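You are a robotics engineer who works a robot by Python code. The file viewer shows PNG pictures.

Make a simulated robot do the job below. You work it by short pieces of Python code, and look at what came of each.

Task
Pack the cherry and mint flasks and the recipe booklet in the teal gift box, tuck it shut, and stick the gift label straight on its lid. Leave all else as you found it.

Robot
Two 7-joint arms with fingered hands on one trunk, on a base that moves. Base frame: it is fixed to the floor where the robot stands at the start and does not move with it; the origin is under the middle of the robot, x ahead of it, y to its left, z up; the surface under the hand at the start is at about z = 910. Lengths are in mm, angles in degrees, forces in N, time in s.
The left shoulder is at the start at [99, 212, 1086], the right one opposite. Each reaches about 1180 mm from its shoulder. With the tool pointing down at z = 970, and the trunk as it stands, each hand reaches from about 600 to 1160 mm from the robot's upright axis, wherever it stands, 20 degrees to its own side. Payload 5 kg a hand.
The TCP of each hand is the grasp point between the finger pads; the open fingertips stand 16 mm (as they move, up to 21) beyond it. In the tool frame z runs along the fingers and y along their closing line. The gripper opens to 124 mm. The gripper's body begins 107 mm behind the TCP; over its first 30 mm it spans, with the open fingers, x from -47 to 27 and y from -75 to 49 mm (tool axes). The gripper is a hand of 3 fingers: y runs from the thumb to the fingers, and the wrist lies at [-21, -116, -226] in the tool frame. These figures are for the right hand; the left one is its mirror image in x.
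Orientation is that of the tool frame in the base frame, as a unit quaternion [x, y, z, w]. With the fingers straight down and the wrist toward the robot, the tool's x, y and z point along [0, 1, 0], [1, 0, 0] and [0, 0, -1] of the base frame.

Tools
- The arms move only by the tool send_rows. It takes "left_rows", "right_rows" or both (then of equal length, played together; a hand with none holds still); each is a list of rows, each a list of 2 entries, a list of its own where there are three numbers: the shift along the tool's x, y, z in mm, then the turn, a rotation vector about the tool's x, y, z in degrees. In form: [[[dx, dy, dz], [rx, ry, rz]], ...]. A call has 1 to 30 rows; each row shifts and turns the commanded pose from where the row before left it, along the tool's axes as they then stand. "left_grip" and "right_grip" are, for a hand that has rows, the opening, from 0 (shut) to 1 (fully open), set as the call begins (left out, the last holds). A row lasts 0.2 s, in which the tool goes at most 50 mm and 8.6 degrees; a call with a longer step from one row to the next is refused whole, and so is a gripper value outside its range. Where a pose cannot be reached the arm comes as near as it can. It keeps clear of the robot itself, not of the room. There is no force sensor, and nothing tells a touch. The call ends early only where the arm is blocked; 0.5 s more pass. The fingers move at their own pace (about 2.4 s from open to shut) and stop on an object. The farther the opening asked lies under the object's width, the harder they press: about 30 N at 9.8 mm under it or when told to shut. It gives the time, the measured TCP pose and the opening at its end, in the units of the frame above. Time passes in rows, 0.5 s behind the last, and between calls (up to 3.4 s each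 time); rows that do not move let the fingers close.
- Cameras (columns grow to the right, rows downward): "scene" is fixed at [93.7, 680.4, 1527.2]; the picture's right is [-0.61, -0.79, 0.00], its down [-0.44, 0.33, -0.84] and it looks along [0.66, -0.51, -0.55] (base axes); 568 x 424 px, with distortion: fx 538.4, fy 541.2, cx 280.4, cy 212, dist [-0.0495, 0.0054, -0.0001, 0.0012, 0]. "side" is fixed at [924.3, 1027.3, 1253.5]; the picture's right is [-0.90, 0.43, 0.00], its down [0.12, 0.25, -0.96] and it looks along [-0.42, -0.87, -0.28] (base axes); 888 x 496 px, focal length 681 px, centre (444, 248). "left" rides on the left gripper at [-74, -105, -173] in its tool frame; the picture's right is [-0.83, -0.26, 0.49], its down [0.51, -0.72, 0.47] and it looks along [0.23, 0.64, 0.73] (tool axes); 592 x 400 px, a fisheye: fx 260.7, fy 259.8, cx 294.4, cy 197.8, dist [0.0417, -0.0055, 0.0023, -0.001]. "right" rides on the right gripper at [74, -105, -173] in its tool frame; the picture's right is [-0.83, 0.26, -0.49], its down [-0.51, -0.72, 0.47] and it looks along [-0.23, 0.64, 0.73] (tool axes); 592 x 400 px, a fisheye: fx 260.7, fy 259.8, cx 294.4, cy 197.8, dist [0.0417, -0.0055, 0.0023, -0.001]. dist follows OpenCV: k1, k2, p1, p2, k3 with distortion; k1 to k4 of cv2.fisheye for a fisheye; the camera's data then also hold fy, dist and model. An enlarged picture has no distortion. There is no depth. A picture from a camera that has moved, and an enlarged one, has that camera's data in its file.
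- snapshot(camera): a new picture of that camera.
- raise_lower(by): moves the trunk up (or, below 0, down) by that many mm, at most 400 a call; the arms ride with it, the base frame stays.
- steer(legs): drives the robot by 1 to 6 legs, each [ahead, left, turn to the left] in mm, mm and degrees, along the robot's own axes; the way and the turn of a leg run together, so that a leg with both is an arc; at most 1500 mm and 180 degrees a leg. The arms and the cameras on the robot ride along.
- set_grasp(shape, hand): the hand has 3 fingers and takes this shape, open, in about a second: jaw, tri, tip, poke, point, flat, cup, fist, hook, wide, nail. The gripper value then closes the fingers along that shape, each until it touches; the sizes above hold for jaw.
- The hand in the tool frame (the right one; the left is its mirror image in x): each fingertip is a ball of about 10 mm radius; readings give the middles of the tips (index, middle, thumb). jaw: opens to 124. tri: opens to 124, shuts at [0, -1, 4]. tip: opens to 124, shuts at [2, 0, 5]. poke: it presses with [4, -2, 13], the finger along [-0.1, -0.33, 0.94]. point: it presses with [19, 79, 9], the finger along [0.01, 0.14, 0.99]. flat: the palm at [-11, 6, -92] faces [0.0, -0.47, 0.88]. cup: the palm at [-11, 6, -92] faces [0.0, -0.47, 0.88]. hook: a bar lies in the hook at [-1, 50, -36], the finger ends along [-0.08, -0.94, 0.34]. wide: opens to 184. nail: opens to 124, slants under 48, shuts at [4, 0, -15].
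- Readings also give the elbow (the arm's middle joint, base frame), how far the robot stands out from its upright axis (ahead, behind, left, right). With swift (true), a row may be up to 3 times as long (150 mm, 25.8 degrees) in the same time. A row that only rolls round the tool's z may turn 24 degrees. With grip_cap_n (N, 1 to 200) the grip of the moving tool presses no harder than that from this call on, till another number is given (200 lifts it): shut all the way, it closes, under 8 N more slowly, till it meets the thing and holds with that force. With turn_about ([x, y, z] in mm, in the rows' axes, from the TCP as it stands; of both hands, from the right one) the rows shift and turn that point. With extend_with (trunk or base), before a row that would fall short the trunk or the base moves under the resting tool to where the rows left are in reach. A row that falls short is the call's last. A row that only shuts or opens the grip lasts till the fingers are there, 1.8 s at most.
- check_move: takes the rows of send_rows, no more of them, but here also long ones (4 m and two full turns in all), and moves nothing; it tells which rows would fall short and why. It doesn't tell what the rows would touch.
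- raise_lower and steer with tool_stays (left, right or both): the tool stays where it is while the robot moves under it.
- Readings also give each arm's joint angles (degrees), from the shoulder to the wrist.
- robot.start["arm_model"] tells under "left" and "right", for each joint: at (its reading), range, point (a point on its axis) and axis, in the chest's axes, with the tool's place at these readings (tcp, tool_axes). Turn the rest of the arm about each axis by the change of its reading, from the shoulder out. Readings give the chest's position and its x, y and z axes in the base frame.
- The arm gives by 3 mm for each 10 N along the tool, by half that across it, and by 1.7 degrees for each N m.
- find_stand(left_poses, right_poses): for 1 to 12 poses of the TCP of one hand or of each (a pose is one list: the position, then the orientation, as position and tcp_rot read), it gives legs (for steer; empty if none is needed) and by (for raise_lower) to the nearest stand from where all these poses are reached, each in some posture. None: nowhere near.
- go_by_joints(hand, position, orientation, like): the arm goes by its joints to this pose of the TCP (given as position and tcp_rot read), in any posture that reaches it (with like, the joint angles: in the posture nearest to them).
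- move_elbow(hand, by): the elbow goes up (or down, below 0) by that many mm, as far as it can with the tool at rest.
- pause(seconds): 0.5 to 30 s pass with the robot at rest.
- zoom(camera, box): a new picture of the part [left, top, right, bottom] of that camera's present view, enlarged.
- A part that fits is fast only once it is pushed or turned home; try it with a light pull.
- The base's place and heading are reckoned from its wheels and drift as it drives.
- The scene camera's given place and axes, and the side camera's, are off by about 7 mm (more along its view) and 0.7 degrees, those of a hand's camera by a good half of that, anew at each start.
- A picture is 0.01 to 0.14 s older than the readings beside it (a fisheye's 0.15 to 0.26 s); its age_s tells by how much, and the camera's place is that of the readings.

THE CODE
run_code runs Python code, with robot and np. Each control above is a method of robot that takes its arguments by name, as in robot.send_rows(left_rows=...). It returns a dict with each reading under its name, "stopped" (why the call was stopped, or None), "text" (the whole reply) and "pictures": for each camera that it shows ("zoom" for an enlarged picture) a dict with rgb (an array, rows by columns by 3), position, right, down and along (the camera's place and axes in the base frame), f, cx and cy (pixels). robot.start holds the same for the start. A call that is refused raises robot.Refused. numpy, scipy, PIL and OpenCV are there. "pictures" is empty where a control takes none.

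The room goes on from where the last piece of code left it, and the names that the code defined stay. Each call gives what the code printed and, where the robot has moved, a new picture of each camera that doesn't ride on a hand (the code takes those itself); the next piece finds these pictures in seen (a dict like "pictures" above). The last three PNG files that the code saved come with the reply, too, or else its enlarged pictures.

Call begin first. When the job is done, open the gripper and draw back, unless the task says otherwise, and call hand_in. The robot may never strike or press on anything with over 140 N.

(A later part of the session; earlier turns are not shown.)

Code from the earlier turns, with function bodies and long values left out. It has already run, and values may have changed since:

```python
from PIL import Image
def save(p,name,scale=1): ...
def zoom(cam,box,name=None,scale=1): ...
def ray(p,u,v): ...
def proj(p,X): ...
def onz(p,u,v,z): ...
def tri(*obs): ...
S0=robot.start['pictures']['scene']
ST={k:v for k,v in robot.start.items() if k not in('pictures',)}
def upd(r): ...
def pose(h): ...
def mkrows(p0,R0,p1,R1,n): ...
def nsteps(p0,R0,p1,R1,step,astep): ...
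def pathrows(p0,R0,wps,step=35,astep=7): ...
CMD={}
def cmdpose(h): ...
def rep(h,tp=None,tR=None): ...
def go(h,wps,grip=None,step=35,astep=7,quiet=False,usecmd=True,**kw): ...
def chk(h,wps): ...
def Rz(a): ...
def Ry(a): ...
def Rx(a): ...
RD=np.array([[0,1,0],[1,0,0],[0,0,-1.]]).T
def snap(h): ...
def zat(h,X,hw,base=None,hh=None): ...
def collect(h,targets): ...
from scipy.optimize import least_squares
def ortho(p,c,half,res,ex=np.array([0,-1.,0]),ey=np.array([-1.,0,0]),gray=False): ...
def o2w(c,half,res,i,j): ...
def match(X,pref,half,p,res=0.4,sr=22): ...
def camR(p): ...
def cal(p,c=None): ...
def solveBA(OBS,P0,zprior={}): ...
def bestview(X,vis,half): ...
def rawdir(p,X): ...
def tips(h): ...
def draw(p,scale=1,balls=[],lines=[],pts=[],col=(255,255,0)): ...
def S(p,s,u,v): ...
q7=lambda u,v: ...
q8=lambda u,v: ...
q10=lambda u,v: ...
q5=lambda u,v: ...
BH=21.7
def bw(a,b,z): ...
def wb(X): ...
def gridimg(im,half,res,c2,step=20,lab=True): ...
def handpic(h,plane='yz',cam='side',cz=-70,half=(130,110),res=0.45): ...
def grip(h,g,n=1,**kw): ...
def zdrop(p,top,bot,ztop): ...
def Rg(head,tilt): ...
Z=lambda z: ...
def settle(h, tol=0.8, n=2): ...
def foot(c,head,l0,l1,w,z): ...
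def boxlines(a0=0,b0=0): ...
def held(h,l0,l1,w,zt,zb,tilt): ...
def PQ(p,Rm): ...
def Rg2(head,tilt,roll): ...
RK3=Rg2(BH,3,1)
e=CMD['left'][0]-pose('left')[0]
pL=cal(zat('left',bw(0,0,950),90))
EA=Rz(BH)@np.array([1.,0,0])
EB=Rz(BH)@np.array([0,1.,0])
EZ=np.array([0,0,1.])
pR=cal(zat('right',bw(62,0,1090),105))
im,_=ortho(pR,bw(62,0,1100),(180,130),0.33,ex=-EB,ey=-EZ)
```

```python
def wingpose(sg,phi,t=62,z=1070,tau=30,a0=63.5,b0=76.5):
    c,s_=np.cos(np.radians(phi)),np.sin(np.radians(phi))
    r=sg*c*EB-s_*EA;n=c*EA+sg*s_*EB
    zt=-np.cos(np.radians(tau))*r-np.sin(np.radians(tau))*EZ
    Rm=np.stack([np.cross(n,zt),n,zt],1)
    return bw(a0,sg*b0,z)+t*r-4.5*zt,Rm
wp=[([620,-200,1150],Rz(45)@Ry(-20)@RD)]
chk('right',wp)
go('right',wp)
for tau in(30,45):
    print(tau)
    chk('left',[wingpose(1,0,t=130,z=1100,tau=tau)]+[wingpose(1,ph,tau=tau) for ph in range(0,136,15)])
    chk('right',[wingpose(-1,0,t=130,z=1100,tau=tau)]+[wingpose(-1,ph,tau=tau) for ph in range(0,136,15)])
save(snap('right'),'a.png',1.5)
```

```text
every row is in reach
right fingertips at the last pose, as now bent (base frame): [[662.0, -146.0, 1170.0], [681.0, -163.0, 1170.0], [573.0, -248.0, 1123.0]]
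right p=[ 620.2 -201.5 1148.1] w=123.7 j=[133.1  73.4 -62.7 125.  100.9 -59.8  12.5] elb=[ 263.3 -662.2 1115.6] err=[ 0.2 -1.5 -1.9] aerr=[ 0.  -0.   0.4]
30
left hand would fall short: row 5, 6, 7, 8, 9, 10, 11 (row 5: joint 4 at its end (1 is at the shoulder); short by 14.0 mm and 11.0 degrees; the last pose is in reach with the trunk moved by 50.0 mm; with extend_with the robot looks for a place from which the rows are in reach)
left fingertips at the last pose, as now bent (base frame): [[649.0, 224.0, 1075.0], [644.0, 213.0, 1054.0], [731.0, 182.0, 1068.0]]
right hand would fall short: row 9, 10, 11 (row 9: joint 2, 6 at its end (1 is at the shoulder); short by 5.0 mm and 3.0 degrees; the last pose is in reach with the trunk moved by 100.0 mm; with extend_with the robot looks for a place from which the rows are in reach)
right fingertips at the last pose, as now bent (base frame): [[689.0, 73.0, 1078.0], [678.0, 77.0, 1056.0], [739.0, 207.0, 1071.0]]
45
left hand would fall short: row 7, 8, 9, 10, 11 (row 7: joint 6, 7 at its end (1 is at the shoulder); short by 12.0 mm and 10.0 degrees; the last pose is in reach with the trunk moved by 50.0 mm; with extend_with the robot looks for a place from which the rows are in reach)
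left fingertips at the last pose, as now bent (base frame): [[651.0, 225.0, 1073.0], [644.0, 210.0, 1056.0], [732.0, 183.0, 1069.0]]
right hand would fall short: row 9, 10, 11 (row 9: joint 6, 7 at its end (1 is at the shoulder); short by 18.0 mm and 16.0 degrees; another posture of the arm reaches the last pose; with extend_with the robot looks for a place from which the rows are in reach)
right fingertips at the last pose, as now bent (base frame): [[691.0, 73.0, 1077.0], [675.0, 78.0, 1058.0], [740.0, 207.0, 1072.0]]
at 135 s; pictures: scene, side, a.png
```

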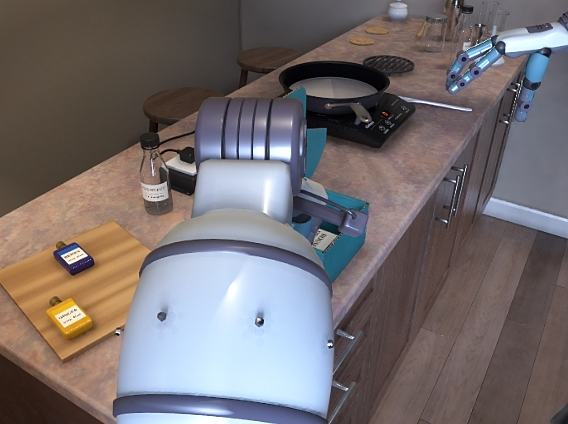

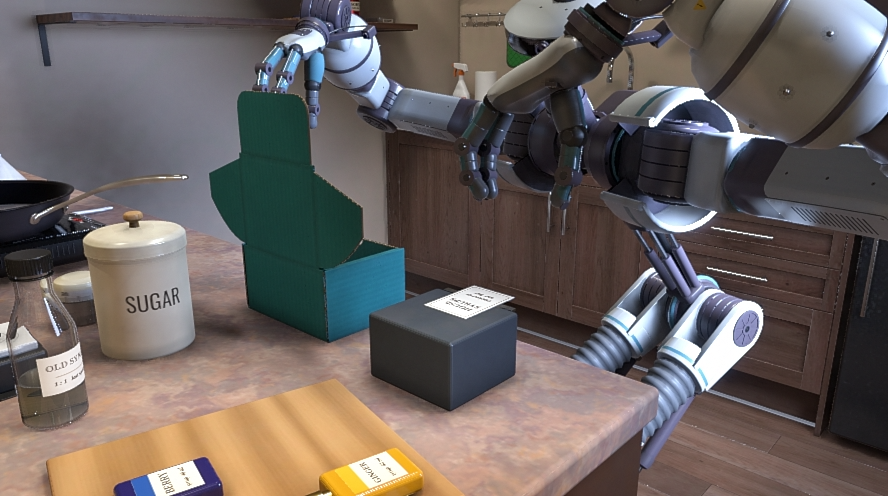

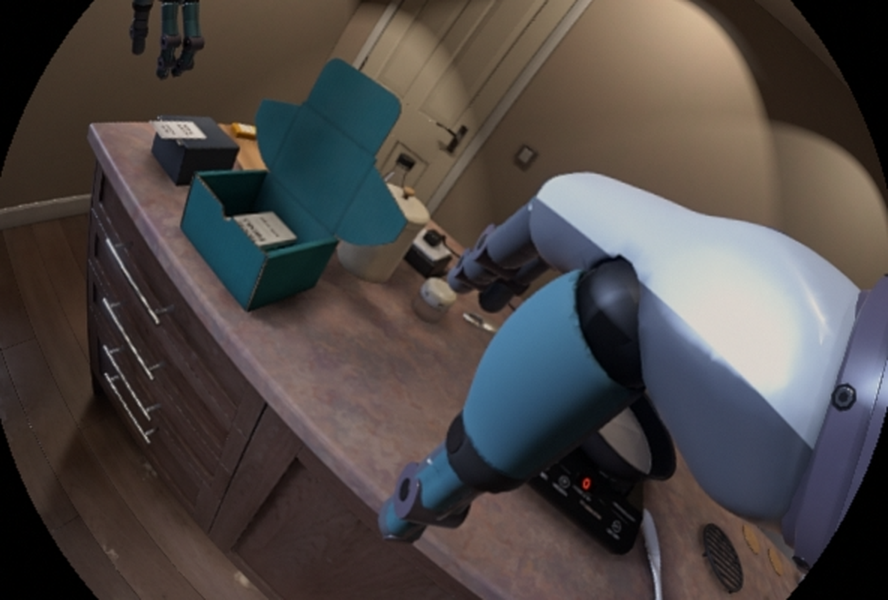

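```python
go('left',[([690,540,1100],Rz(-25.7)@RD)])
ims=[]
for sh in('wide','flat','poke','point'):
    r=upd(robot.set_grasp(shape=sh,hand='left'));upd(robot.pause(seconds=0.5));print(sh,ST['left_fingertips'],ST['left_grip_width'])
    ims.append(handpic('left',half=(150,110),res=0.5))
Image.fromarray(np.vstack([np.hstack(ims[:2]),np.hstack(ims[2:])])).save('a.png')
save(snap('left'),'b.png',1.5)
```

```text
left p=[ 691.2  541.8 1097. ] w=69.9 j=[125.   79.3 -59.2  94.   98.4 -83.4  -9.2] elb=[ 219.   678.9 1103.7] err=[ 1.2  1.8 -3. ] aerr=[ 0.1  0.2 -0. ]
wide [[-8.9, 100.8, -19.3], [15.9, 102.6, -17.9], [-1.4, -103.5, -19.5]] 183.5
flat [[-16.5, 117.8, -28.7], [14.8, 131.4, -24.3], [-49.9, 69.3, -57.8]] 118.9
poke [[-2.9, 1.8, 3.6], [13.2, -4.7, -55.8], [-8.9, -4.4, -50.2]] 0.0
point [[-19.1, 78.2, 0.9], [14.0, -8.2, -69.1], [-22.8, 37.1, -32.7]] 0.0
at 144 s; pictures: scene, side, a.png, b.png
```

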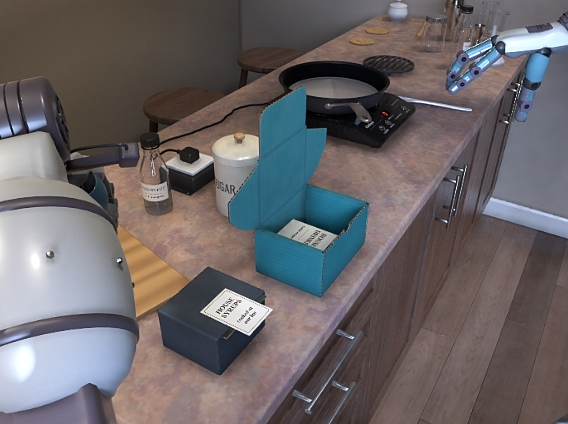

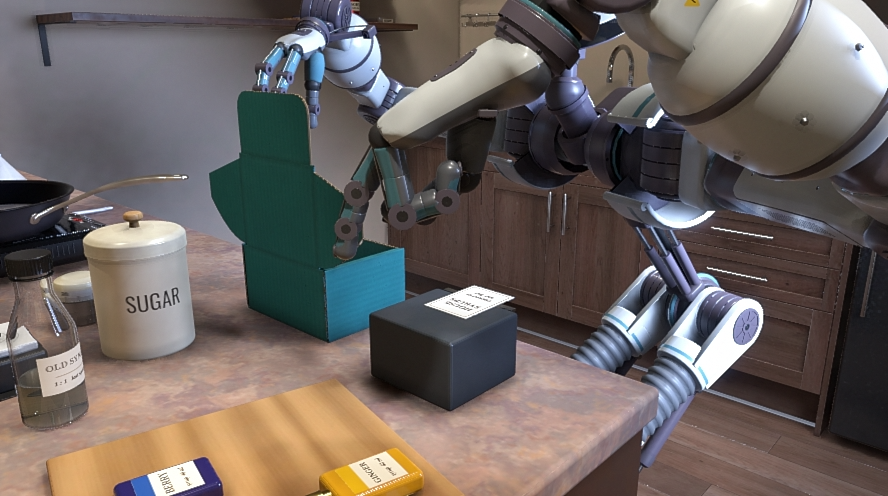

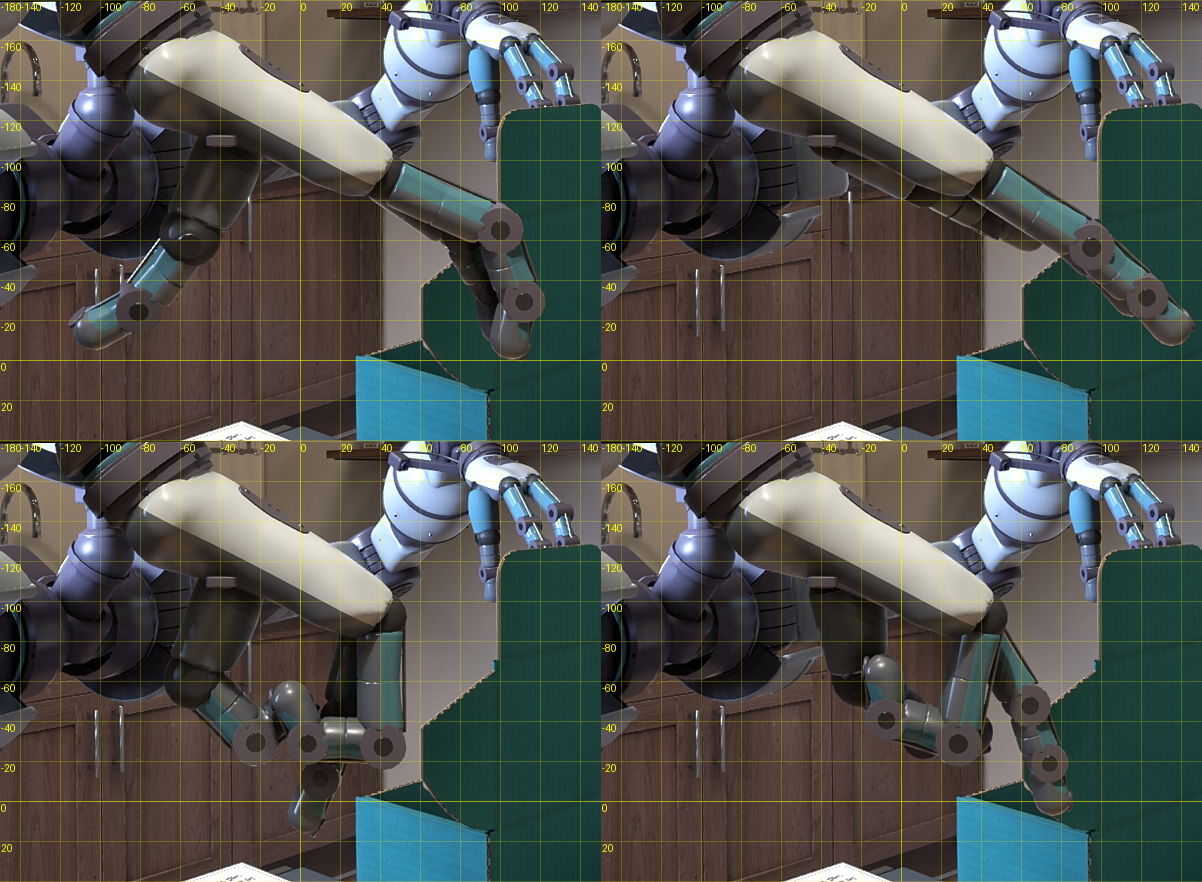

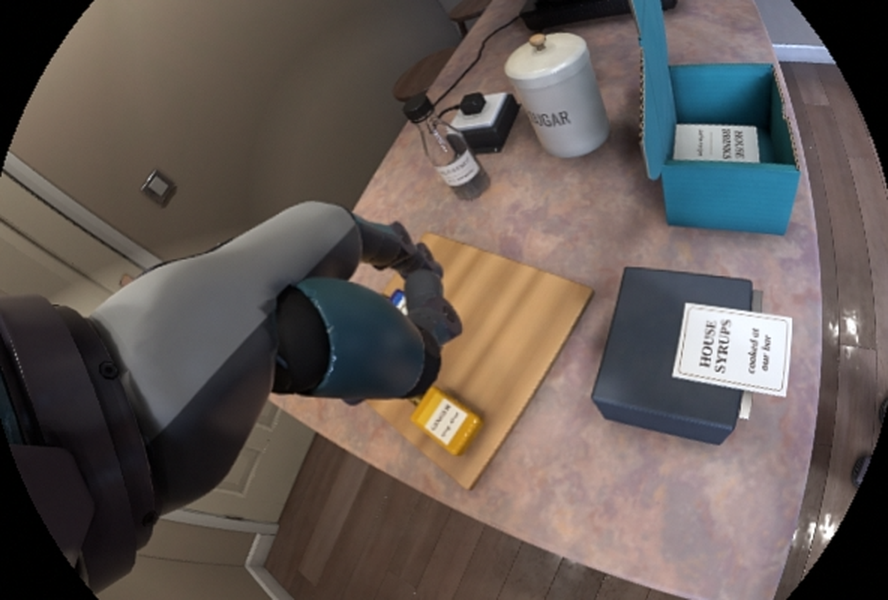

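```python
BX=dict(da=0,db=0,dy=0,th=90,pl=0,pr=0,pt=0)   # th: lid angle above closed
HA,HZ,LL,TT,WB=63.5,1001.5,124.0,80.0,76.5
WING=[(0,3),(20,7),(40,15),(55,25),(70,40),(82,55),(82,89),(0,117)]
def model(s):
    M=lambda a,b,z: bw(s['da'],s['db'],0)+Rz(BH+s['dy'])@np.array([a,b,z],float)
    th=np.radians(s['th']);u=np.array([-np.cos(th),0,np.sin(th)]);w=np.array([-np.sin(th),0,-np.cos(th)]);eb=np.array([0,1.,0]);H=np.array([HA,0,HZ])
    out={}
    out['lid']=[M(*(H+u*a+eb*b)) for a,b in[(0,WB),(LL,WB),(LL,-WB),(0,-WB),(0,WB)]]
    for k,sg in(('pl',1),('pr',-1)):
        f=np.radians(s[k]);r=sg*eb*np.cos(f)+w*np.sin(f)
        out[k]=[M(*(H+u*ss+sg*eb*WB+r*t)) for t,ss in WING]
    f=np.radians(s['pt']);r=u*np.cos(f)+w*np.sin(f)
    prof=[(0,72),(55,72),(67.5,68.7),(76.7,59.5),(80,47)];prof+=[(t,-b) for t,b in prof[::-1]]
    out['pt']=[M(*(H+u*LL+r*t+eb*b)) for t,b in prof]
    out['top']=[M(a,b,999.5) for a,b in[(-66,-89.5),(65,-89.5),(65,90),(-66,90),(-66,-89.5)]]
    out['bot']=[M(a,b,908.5) for a,b in[(-66,-89.5),(65,-89.5),(65,90),(-66,90),(-66,-89.5)]]
    return out
def look(cams_,s=None,c=None,name='a.png',hw=None,H=620,overlay=True,balls=[]):
    global PICS
    s=s or BX;c=bw(20,0,1050) if c is None else c;ims=[];PICS={}
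    for cam in cams_:
        b=snap(cam);d=np.linalg.norm(b['position']-c);w=(hw or 165)/d*b['f']
        p=cal(zat(cam,c,int(w),b));PICS[cam]=p
        sc=H/p['rgb'].shape[0];im=draw(p,sc,lines=list(model(s).values()) if overlay else [],balls=balls);off=0
        if cam in('side','scene'):
            off=(im.width-int(H*1.05))//2;im=im.crop((off,0,im.width-off,H))
        p['disp']=(sc,sum(i.shape[1] for i in ims)-off);ims.append(np.array(im))
    Image.fromarray(np.hstack(ims)).save(name)
def D(cam,u,v):
    p=PICS[cam];sc,o=p['disp'];return S(p,sc,u-o,v)
TIP={'left':np.array([-19.1,78.2,0.9]),'right':np.array([19.1,78.2,0.9])}
def tippose(h,P,Rm): return np.array(P,float)-Rm@TIP[h],Rm
def wingpush(sg,phi,t=62,z=1052,off=11.5):
    c,s_=np.cos(np.radians(phi)),np.sin(np.radians(phi))
    r=sg*c*EB-s_*EA;n=c*EA+sg*s_*EB
    P=bw(HA+BX['da'],sg*WB+BX['db'],z)+t*r+off*n
    yaw=BH+sg*(-105+0.38*max(phi,0))
    return tippose('left' if sg>0 else 'right',P,Rz(yaw)@RD)
CMD.pop('left')
wp=[wingpush(1,0,t=150,z=1075,off=35),wingpush(1,0,off=30)]
r=chk('left',wp+[wingpush(1,ph) for ph in range(0,136,15)])
if 'every row' in r['text']:
    go('left',wp,step=30)
    go('left',[wingpush(1,ph) for ph in range(0,61,10)],step=8)
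    BX['pl']=60
    look(['right','scene','side'])
```

```text
every row is in reach
left fingertips at the last pose, as now bent (base frame): [[676.0, 205.0, 1056.0], [620.0, 279.0, 1125.0], [639.0, 224.0, 1089.0]]
left p=[ 725.9  404.4 1053.9] w=0.0 j=[120.   62.1 -57.5  83.9 116.6 -97.2 -53.9] elb=[ 349.5  619.6 1082.3] err=[-3.  -2.3  1. ] aerr=[ 0.2  0.1 -0. ]
left p=[ 630.3  355.4 1054.8] w=0.0 j=[117.2  75.9 -56.  110.  112.5 -80.8 -23.3] elb=[ 245.8  668.3 1087.4] err=[-2.2 -0.5  1.9] aerr=[-0.1  0.1 -0.2]
at 151 s; pictures: scene, side, a.png
```

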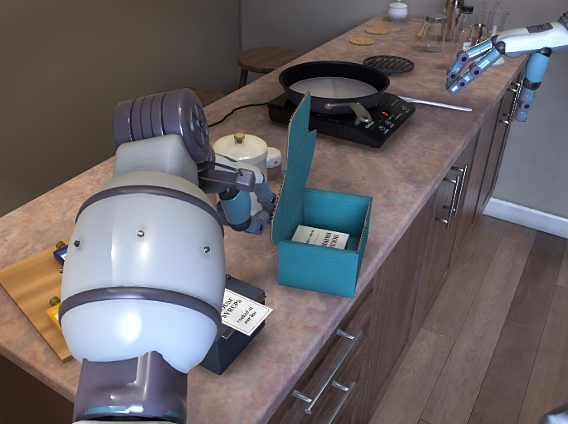

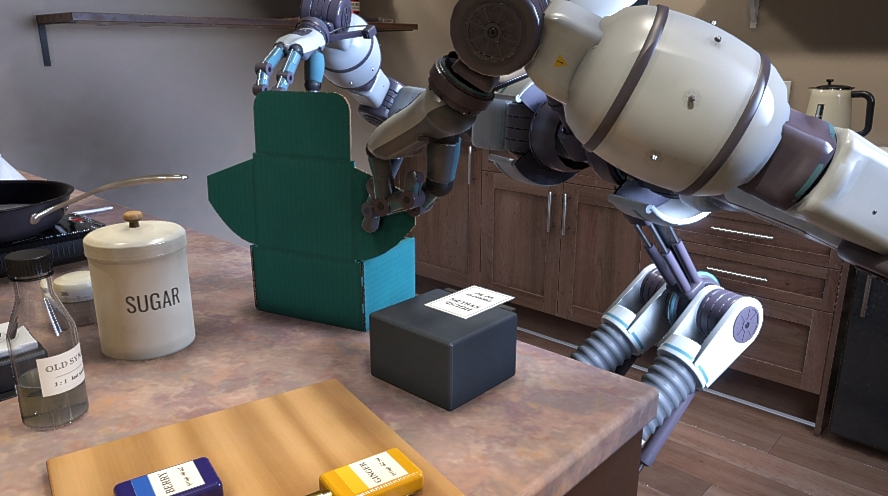

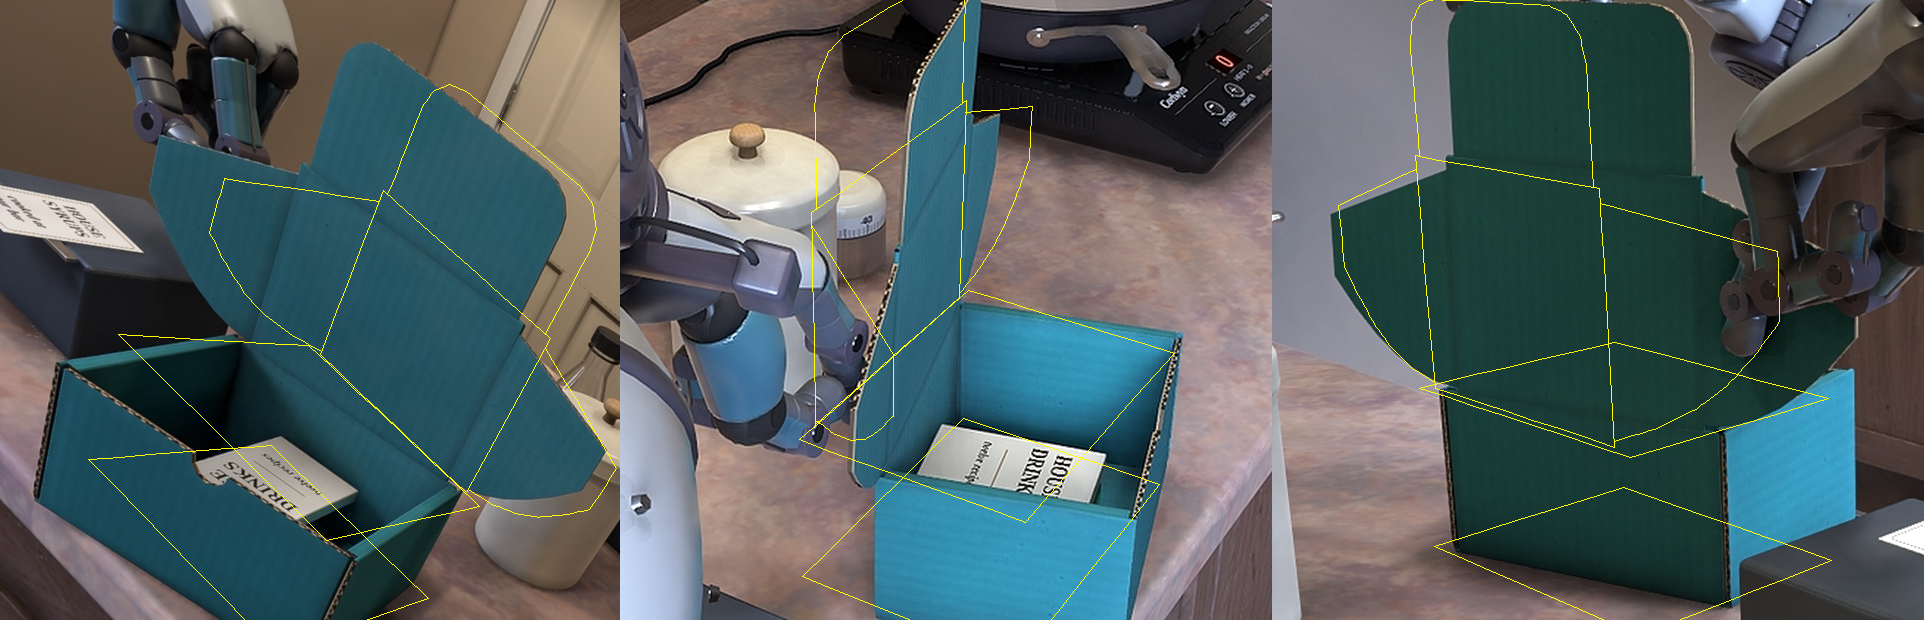

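```python
KEY={'FLt':('top',3),'FRt':('top',0),'BLt':('top',2),'BRt':('top',1),'FLb':('bot',3),'FRb':('bot',0),'BLb':('bot',2),'BRb':('bot',1),
     'lidL':('lid',1),'lidR':('lid',2),'wLu':('pl',6),'wLd':('pl',5),'wRu':('pr',6),'wRd':('pr',5),'tL':('pt',4),'tR':('pt',5)}
def fitbox(obs,free):
    def res(x):
        s=dict(BX);s.update(zip(free,x));m=model(s);o=[]
        for k,(p,u,v) in obs:
            X=m[KEY[k][0]][KEY[k][1]];oo,d=ray(p,u,v);e=X-oo;o.append(e-d*(e@d))
        return np.concatenate(o)
    r=least_squares(res,[BX[k] for k in free]);BX.update({k:round(float(v),1) for k,v in zip(free,r.x)})
    print(BX,np.linalg.norm(r.fun.reshape(-1,3),axis=1))
fitbox([('BLt',D('scene',877,478)),('FLt',D('scene',1135,518)),('FRt',D('scene',1183,334)),('BLt',D('side',1724,432)),('BLb',D('side',1730,607)),('BRb',D('side',1456,553)),
        ('FLt',D('right',56,363)),('FRt',D('right',357,560)),('lidL',D('right',301,166)),('lidR',D('right',525,327)),('lidL',D('side',1702,177)),('wLu',D('right',160,137)),('wLd',D('right',150,190)),('wRu',D('right',603,437)),('wRu',D('side',1331,214))],['da','db','dy','th','pl','pr'])
print(np.array([wb(x) for x in model(BX)['bot']]))
# counter's front edge
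for uv in[(292,395),(380,268),(470,140)]: print(wb(onz(cal(S0,'scene'),*uv,908)))
go('left',[wingpush(1,0,off=30,t=70)],step=20)
look(['right','scene','side'])
```

```text
{'da': -23.9, 'db': -5.6, 'dy': 16.1, 'th': 85.5, 'pl': 3.8, 'pr': -4.5, 'pt': 0} [1.3 2.4 0.3 2.1 1.1 1.9 0.6 1.8 2.1 2.1 1.4 3.1 1.9 7.2 2.1]
[[ -62.5 -109.9  908.5]
 [  63.4  -73.6  908.5]
 [  13.6   98.9  908.5]
 [-112.3   62.6  908.5]
 [ -62.5 -109.9  908.5]]
[-122.5  284.1  908. ]
[-119.1  -36.   908. ]
[-117.7 -654.9  908. ]
left p=[ 704.6  398.5 1055.7] w=119.0 j=[119.4  64.1 -55.6  88.  117.9 -97.  -51.4] elb=[ 335.2  629.2 1076.2] err=[-1.2 -1.5  2.8] aerr=[-0.1  0.1 -0. ]
at 152 s; pictures: scene, side, a.png
```

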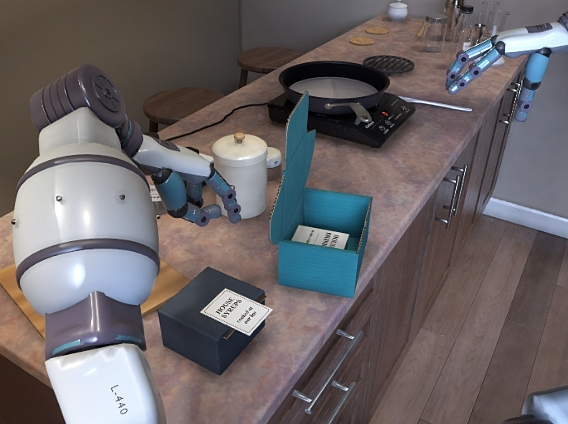

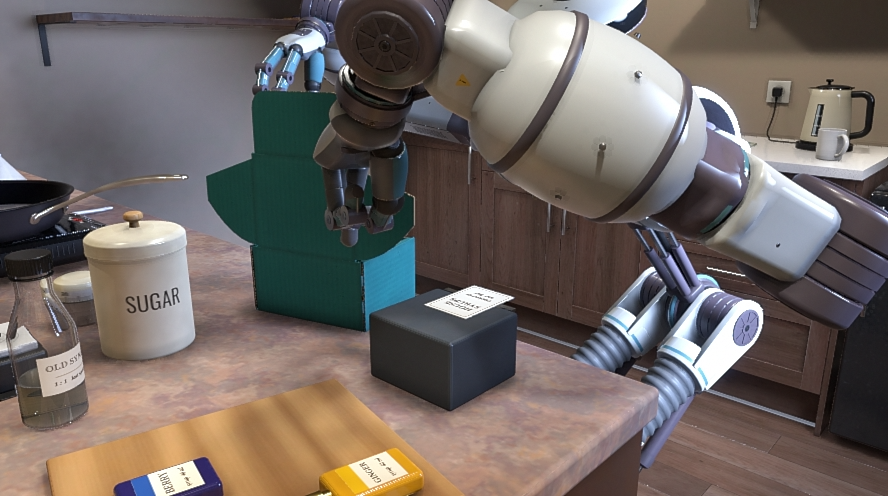

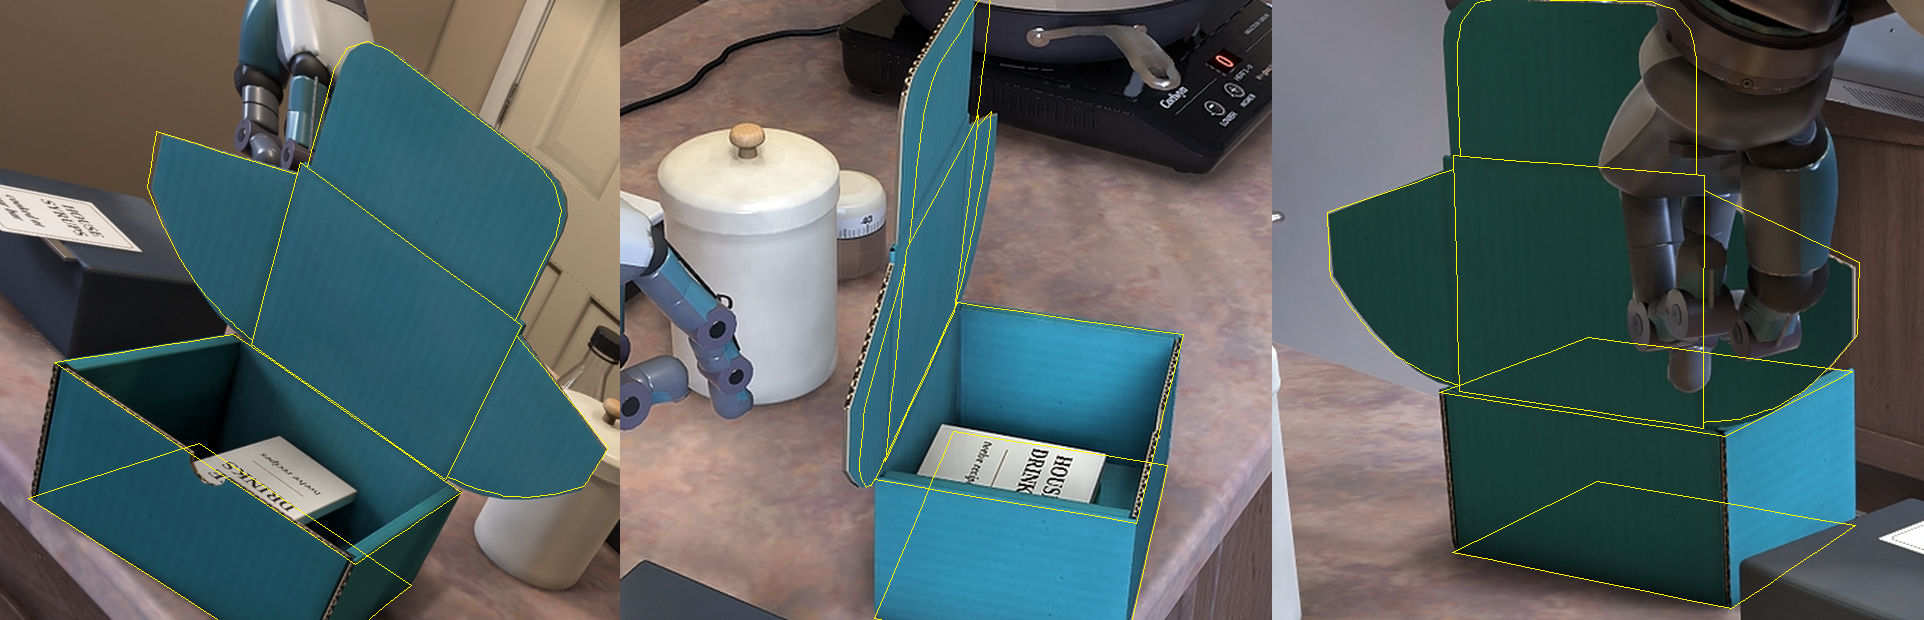

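```python
BX.update(th=88.5,pl=0,pr=0)
def bx(a,b,z): return bw(BX['da'],BX['db'],0)+Rz(BH+BX['dy'])@np.array([a,b,z],float)
def bxi(X): return (np.array(X,float)-bw(BX['da'],BX['db'],0))@Rz(BH+BX['dy'])
go('left',[wingpush(1,0,t=140,z=1070,off=60)])
CMD.pop('right',None)
RW=Rz(BH+BX['dy'])@RD
wp=[(bx(-80,-80,1090),RW),(bx(-64.5,-35,1030),RW)]
r=chk('right',wp+[(bx(-64.5,-35,983),RW),(bw(-64.5,-35,983),Rz(BH)@RD)])
if 'every row' in r['text']:
    go('right',wp,grip=0.27)
    upd(robot.pause(seconds=0.5));rep('right',*CMD['right'])
    look(['right','scene','left'],c=bx(-20,0,1000),hw=130)
```

```text
left p=[ 703.6  476.3 1074.2] w=119.0 j=[ 121.3   65.6  -55.1   79.6  118.1 -103.4  -58.4] elb=[ 325.8  636.3 1086.5] err=[-4.2  0.1  3.3] aerr=[-0.2 -0.  -0.2]
every row is in reach
right fingertips at the last pose, as now bent (base frame): [[701.0, 142.0, 980.0], [712.0, 119.0, 979.0], [572.0, 81.0, 982.0]]
right p=[ 636.4   82.3 1028.8] w=33.7 j=[136.4  31.9 -77.7 118.6  77.1 -77.8  51.7] elb=[ 517.5 -433.4 1162.5] err=[ 2.6  0.  -1.2] aerr=[-0.3 -0.3 -0. ]
right p=[ 635.    82.4 1029.7] w=33.7 j=[136.4  31.9 -77.7 118.7  77.  -77.9  51.8] elb=[ 517.  -436.  1160.7] err=[ 1.2  0.1 -0.3] aerr=[-0.3 -0.3 -0. ]
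at 158 s; pictures: scene, side, a.png
```

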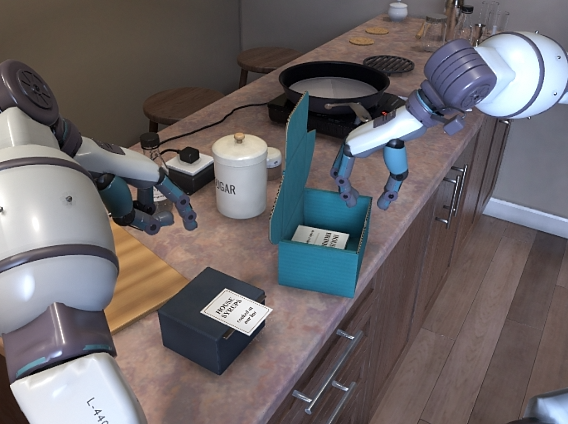

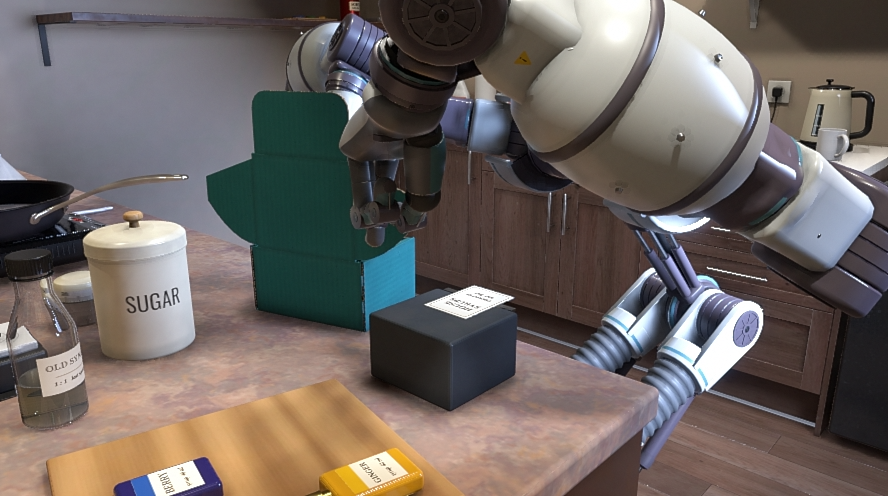

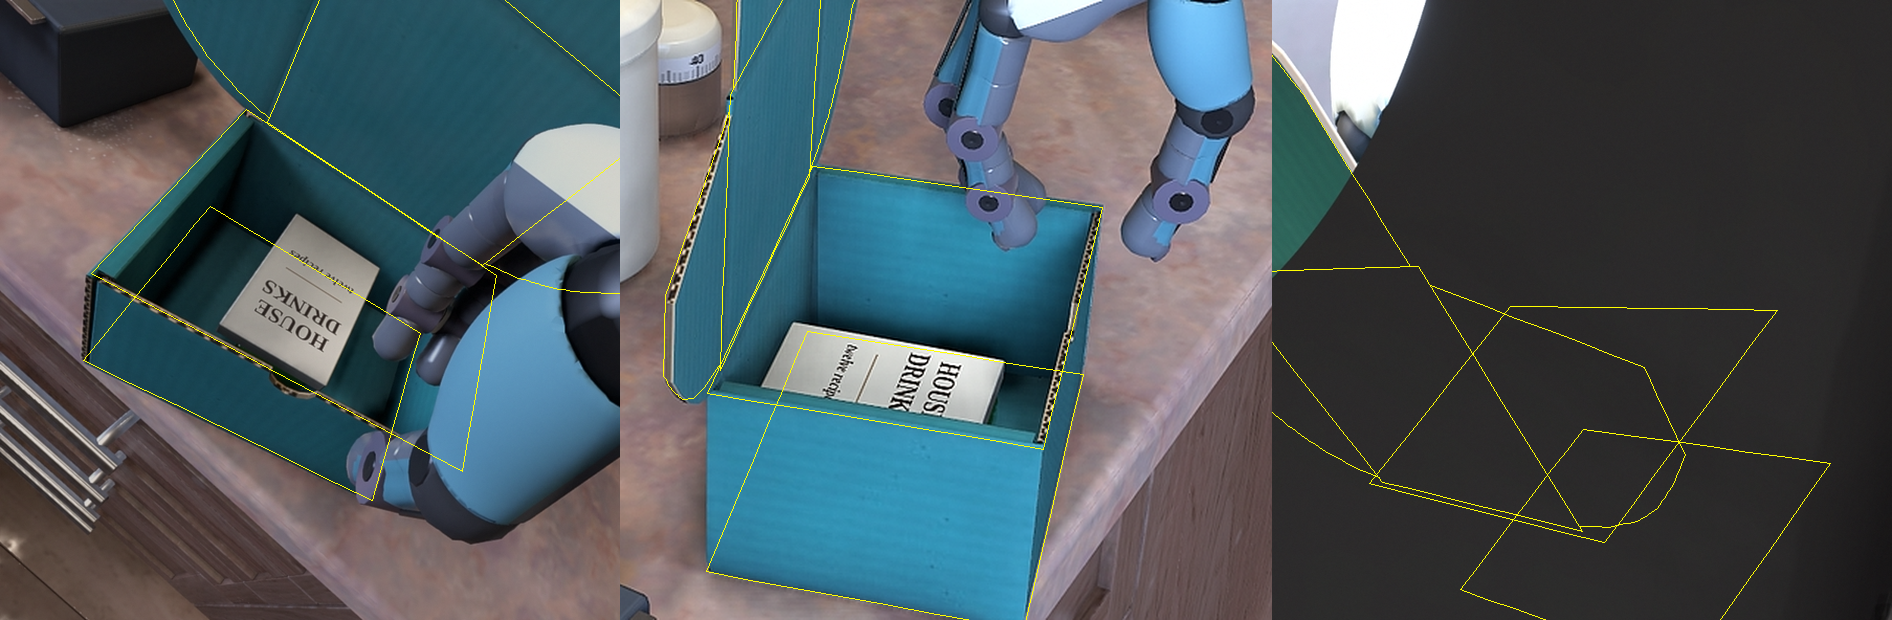

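```python
go('right',[(bx(-64.5,-37,983),RW)],step=12)
grip('right',0.0,n=6,grip_cap_n=22)
rep('right',*CMD['right'])
RW0=Rz(BH)@RD
go('right',[(bw(-64.5,-37,983.5),RW0)],step=4,astep=2)
BX.update(da=0,db=0,dy=0)
upd(robot.pause(seconds=0.5));rep('right',*CMD['right']);print(ST['right_fingertips'])
look(['right','scene','side'])
```

```text
right p=[637.2  82.9 983.6] w=33.7 j=[132.4  32.5 -80.1 120.6  72.  -75.8  53.1] elb=[ 517.5 -440.7 1133. ] err=[2.2 2.2 0.6] aerr=[-0.3 -0.3 -0. ]
right w 3.3 [[8.4, 5.1, 3.9], [-14.7, 7.3, 4.4], [-0.4, -12.4, 2.4]] None
right p=[637.2  82.6 983.1] w=3.3 j=[132.3  32.6 -80.1 120.7  71.9 -75.8  53.1] elb=[ 519.3 -439.7 1137.1] err=[2.2 1.9 0.1] aerr=[-0.3 -0.3 -0.2]
right p=[638.9 107.2 985.2] w=2.8 j=[135.5  26.8 -82.3 119.9  67.6 -84.5  72.4] elb=[ 539.1 -392.4 1154.7] err=[1.7 1.9 1.7] aerr=[ 0.2 -0.1 -0. ]
right p=[638.9 107.2 985.2] w=2.8 j=[135.5  26.8 -82.3 119.9  67.6 -84.4  72.4] elb=[ 539.1 -392.4 1154.7] err=[1.7 1.9 1.7] aerr=[ 0.3 -0.   0.2]
[[7.5, 4.8, 3.9], [-16.2, 6.7, 4.0], [-1.3, -12.1, 1.7]]
at 164 s; pictures: scene, side, a.png
```

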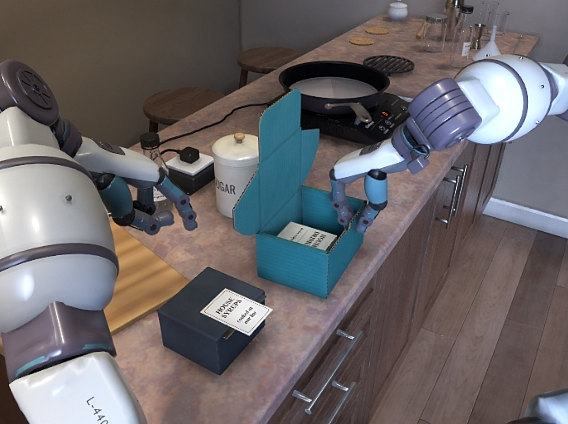

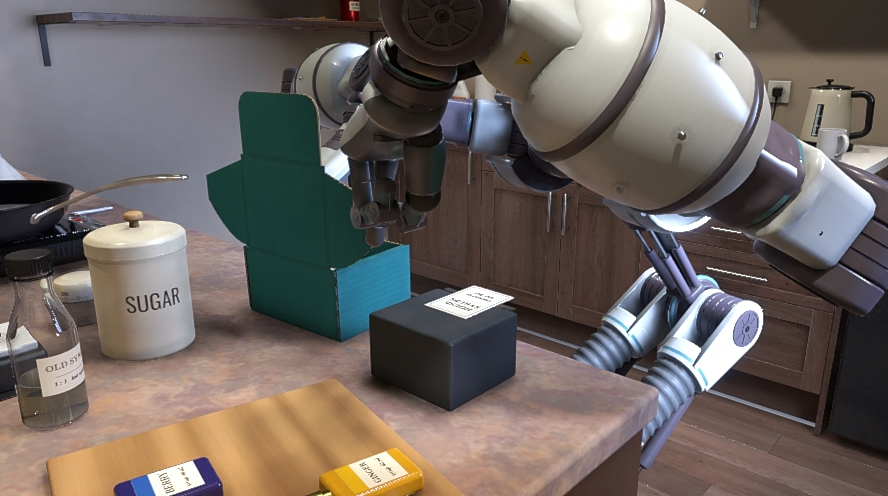

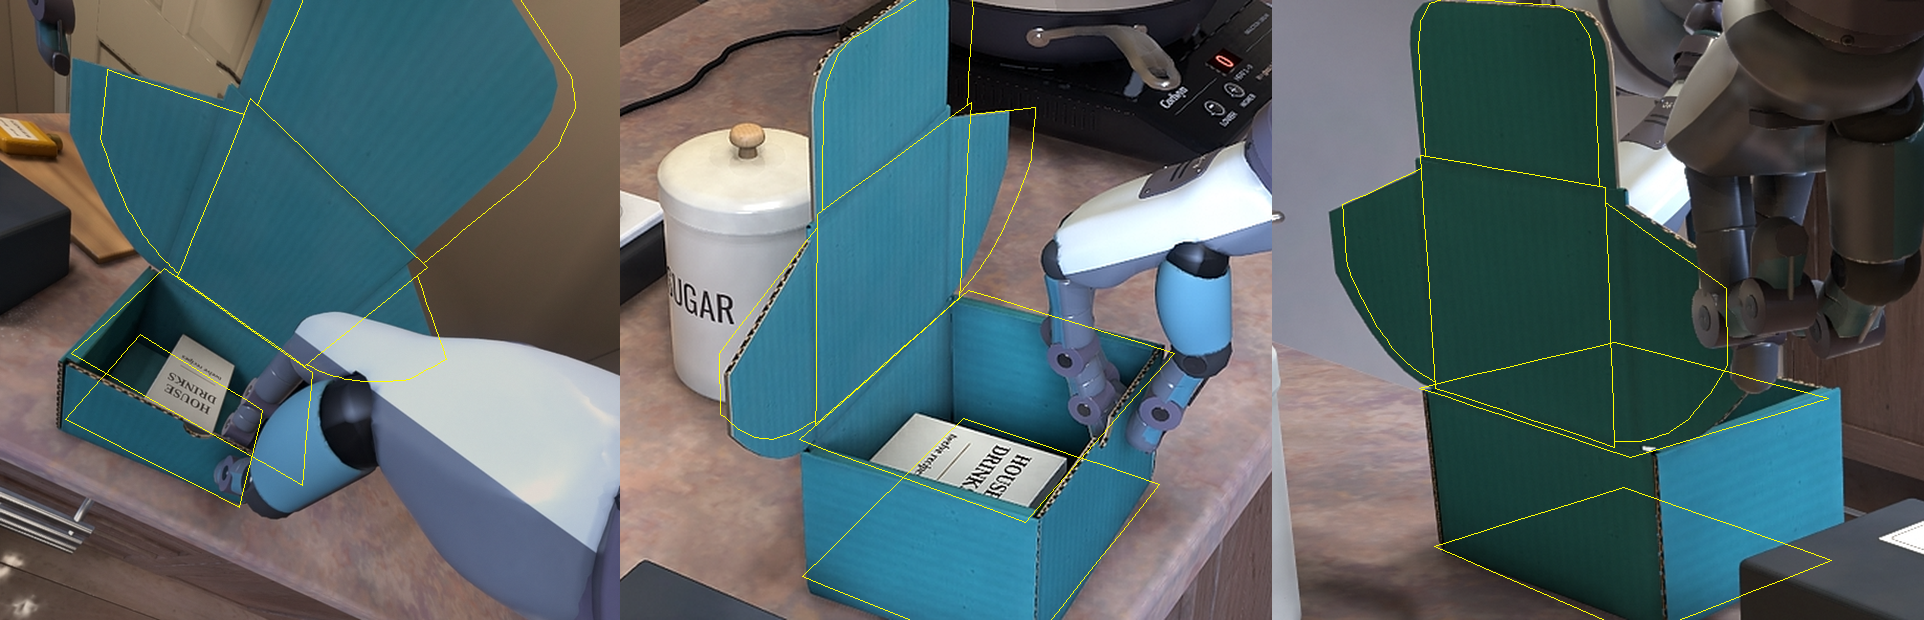

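```python
RW1=Rz(BH-4.5)@RD
go('right',[(bw(-64.5,-39,982),RW1)],step=3,astep=1.5)
go('right',[(bw(-64.5,-39,976),RW1)],step=2)
upd(robot.pause(seconds=0.5));rep('right',*CMD['right']);print(ST['right_fingertips'])
look(['right','scene','side'])
```

```text
right p=[639.7 103.9 985. ] w=3.3 j=[135.8  26.2 -82.6 120.   67.  -87.3  76.9] elb=[ 539.  -392.2 1161. ] err=[1.8 0.5 3. ] aerr=[ 0.   0.  -0.1]
right p=[640.2 105.7 981.2] w=3.0 j=[135.5  26.2 -82.8 120.1  66.5 -87.2  77. ] elb=[ 540.6 -390.7 1154.1] err=[2.3 2.3 5.2] aerr=[ 0.  -0.2 -0. ]
right p=[640.1 105.7 981.2] w=3.0 j=[135.5  26.2 -82.7 120.   66.5 -87.2  77. ] elb=[ 540.6 -390.7 1154.1] err=[2.2 2.3 5.2] aerr=[ 0.  -0.2 -0. ]
[[7.7, 5.5, 3.9], [-15.8, 7.1, 2.5], [-1.2, -12.2, 2.1]]
at 167 s; pictures: scene, side, a.png
```

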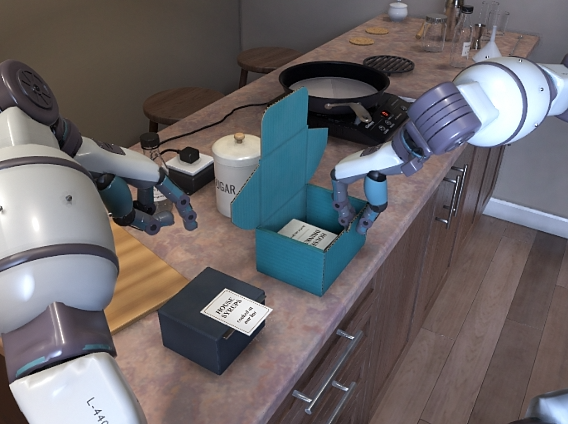

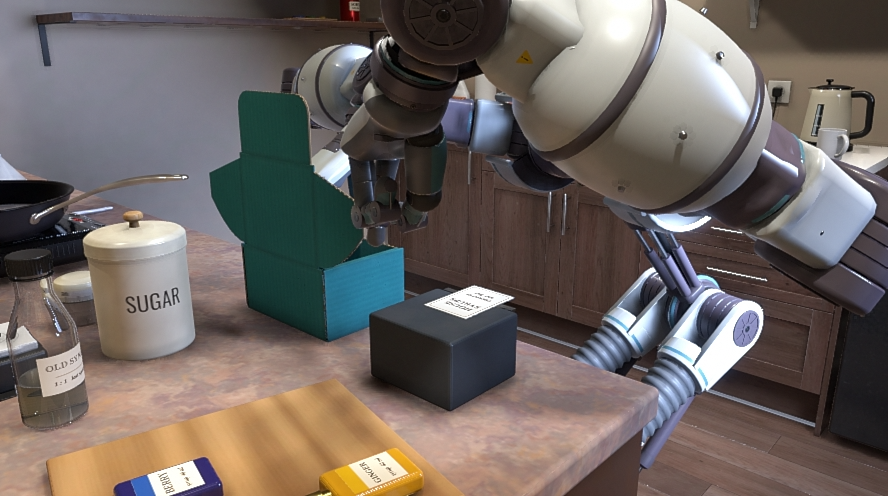

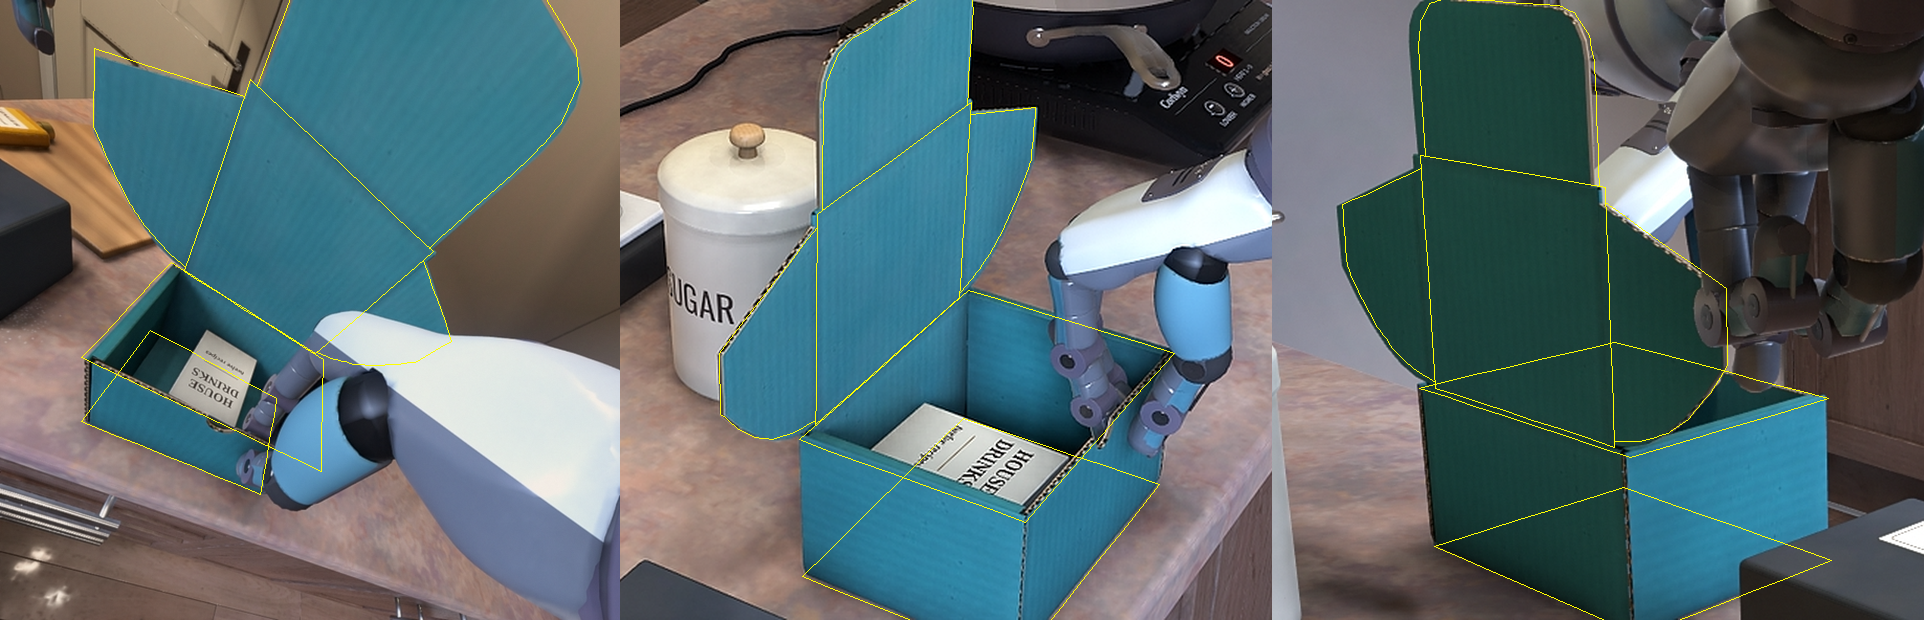

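```python
go('right',[(bw(-64.5,-39,974.5),RW1)],step=2)
CMD.pop('left')
go('left',[wingpush(1,0,off=25)],step=20)
go('left',[wingpush(1,ph) for ph in range(0,41,10)],step=6)
BX['pl']=40
look(['right','scene','side'],balls=[(tips('left')[0],10)]);rep('right',*CMD['right']);print(ST['left_fingertips'])
```

```text
right p=[640.3 105.8 981.1] w=3.1 j=[135.5  26.1 -82.8 120.   66.5 -87.1  77. ] elb=[ 544.6 -391.1 1155.9] err=[2.4 2.4 6.6] aerr=[ 0.  -0.2 -0. ]
left p=[ 726.8  403.5 1052. ] w=119.0 j=[122.7  62.3 -59.5  83.6 118.  -97.  -53.7] elb=[ 352.6  619.3 1082.2] err=[ 2.5 -1.3 -0.9] aerr=[-0.1 -0.  -0.2]
left p=[ 656.1  375.2 1052.4] w=0.2 j=[120.9  72.6 -58.7 102.4 115.6 -85.5 -33.4] elb=[ 276.4  660.1 1082.4] err=[ 2.6 -2.1 -0.5] aerr=[ 0.2 -0.1  0.4]
right p=[640.6 105.9 981.1] w=3.0 j=[135.5  26.1 -82.8 120.   66.5 -87.2  77. ] elb=[ 541.5 -389.2 1154.9] err=[2.7 2.5 6.6] aerr=[ 0.  0. -0.]
[[-20.8, 78.4, -0.3], [14.0, -8.2, -69.1], [-22.8, 37.1, -32.7]]
at 173 s; pictures: scene, side, a.png
```

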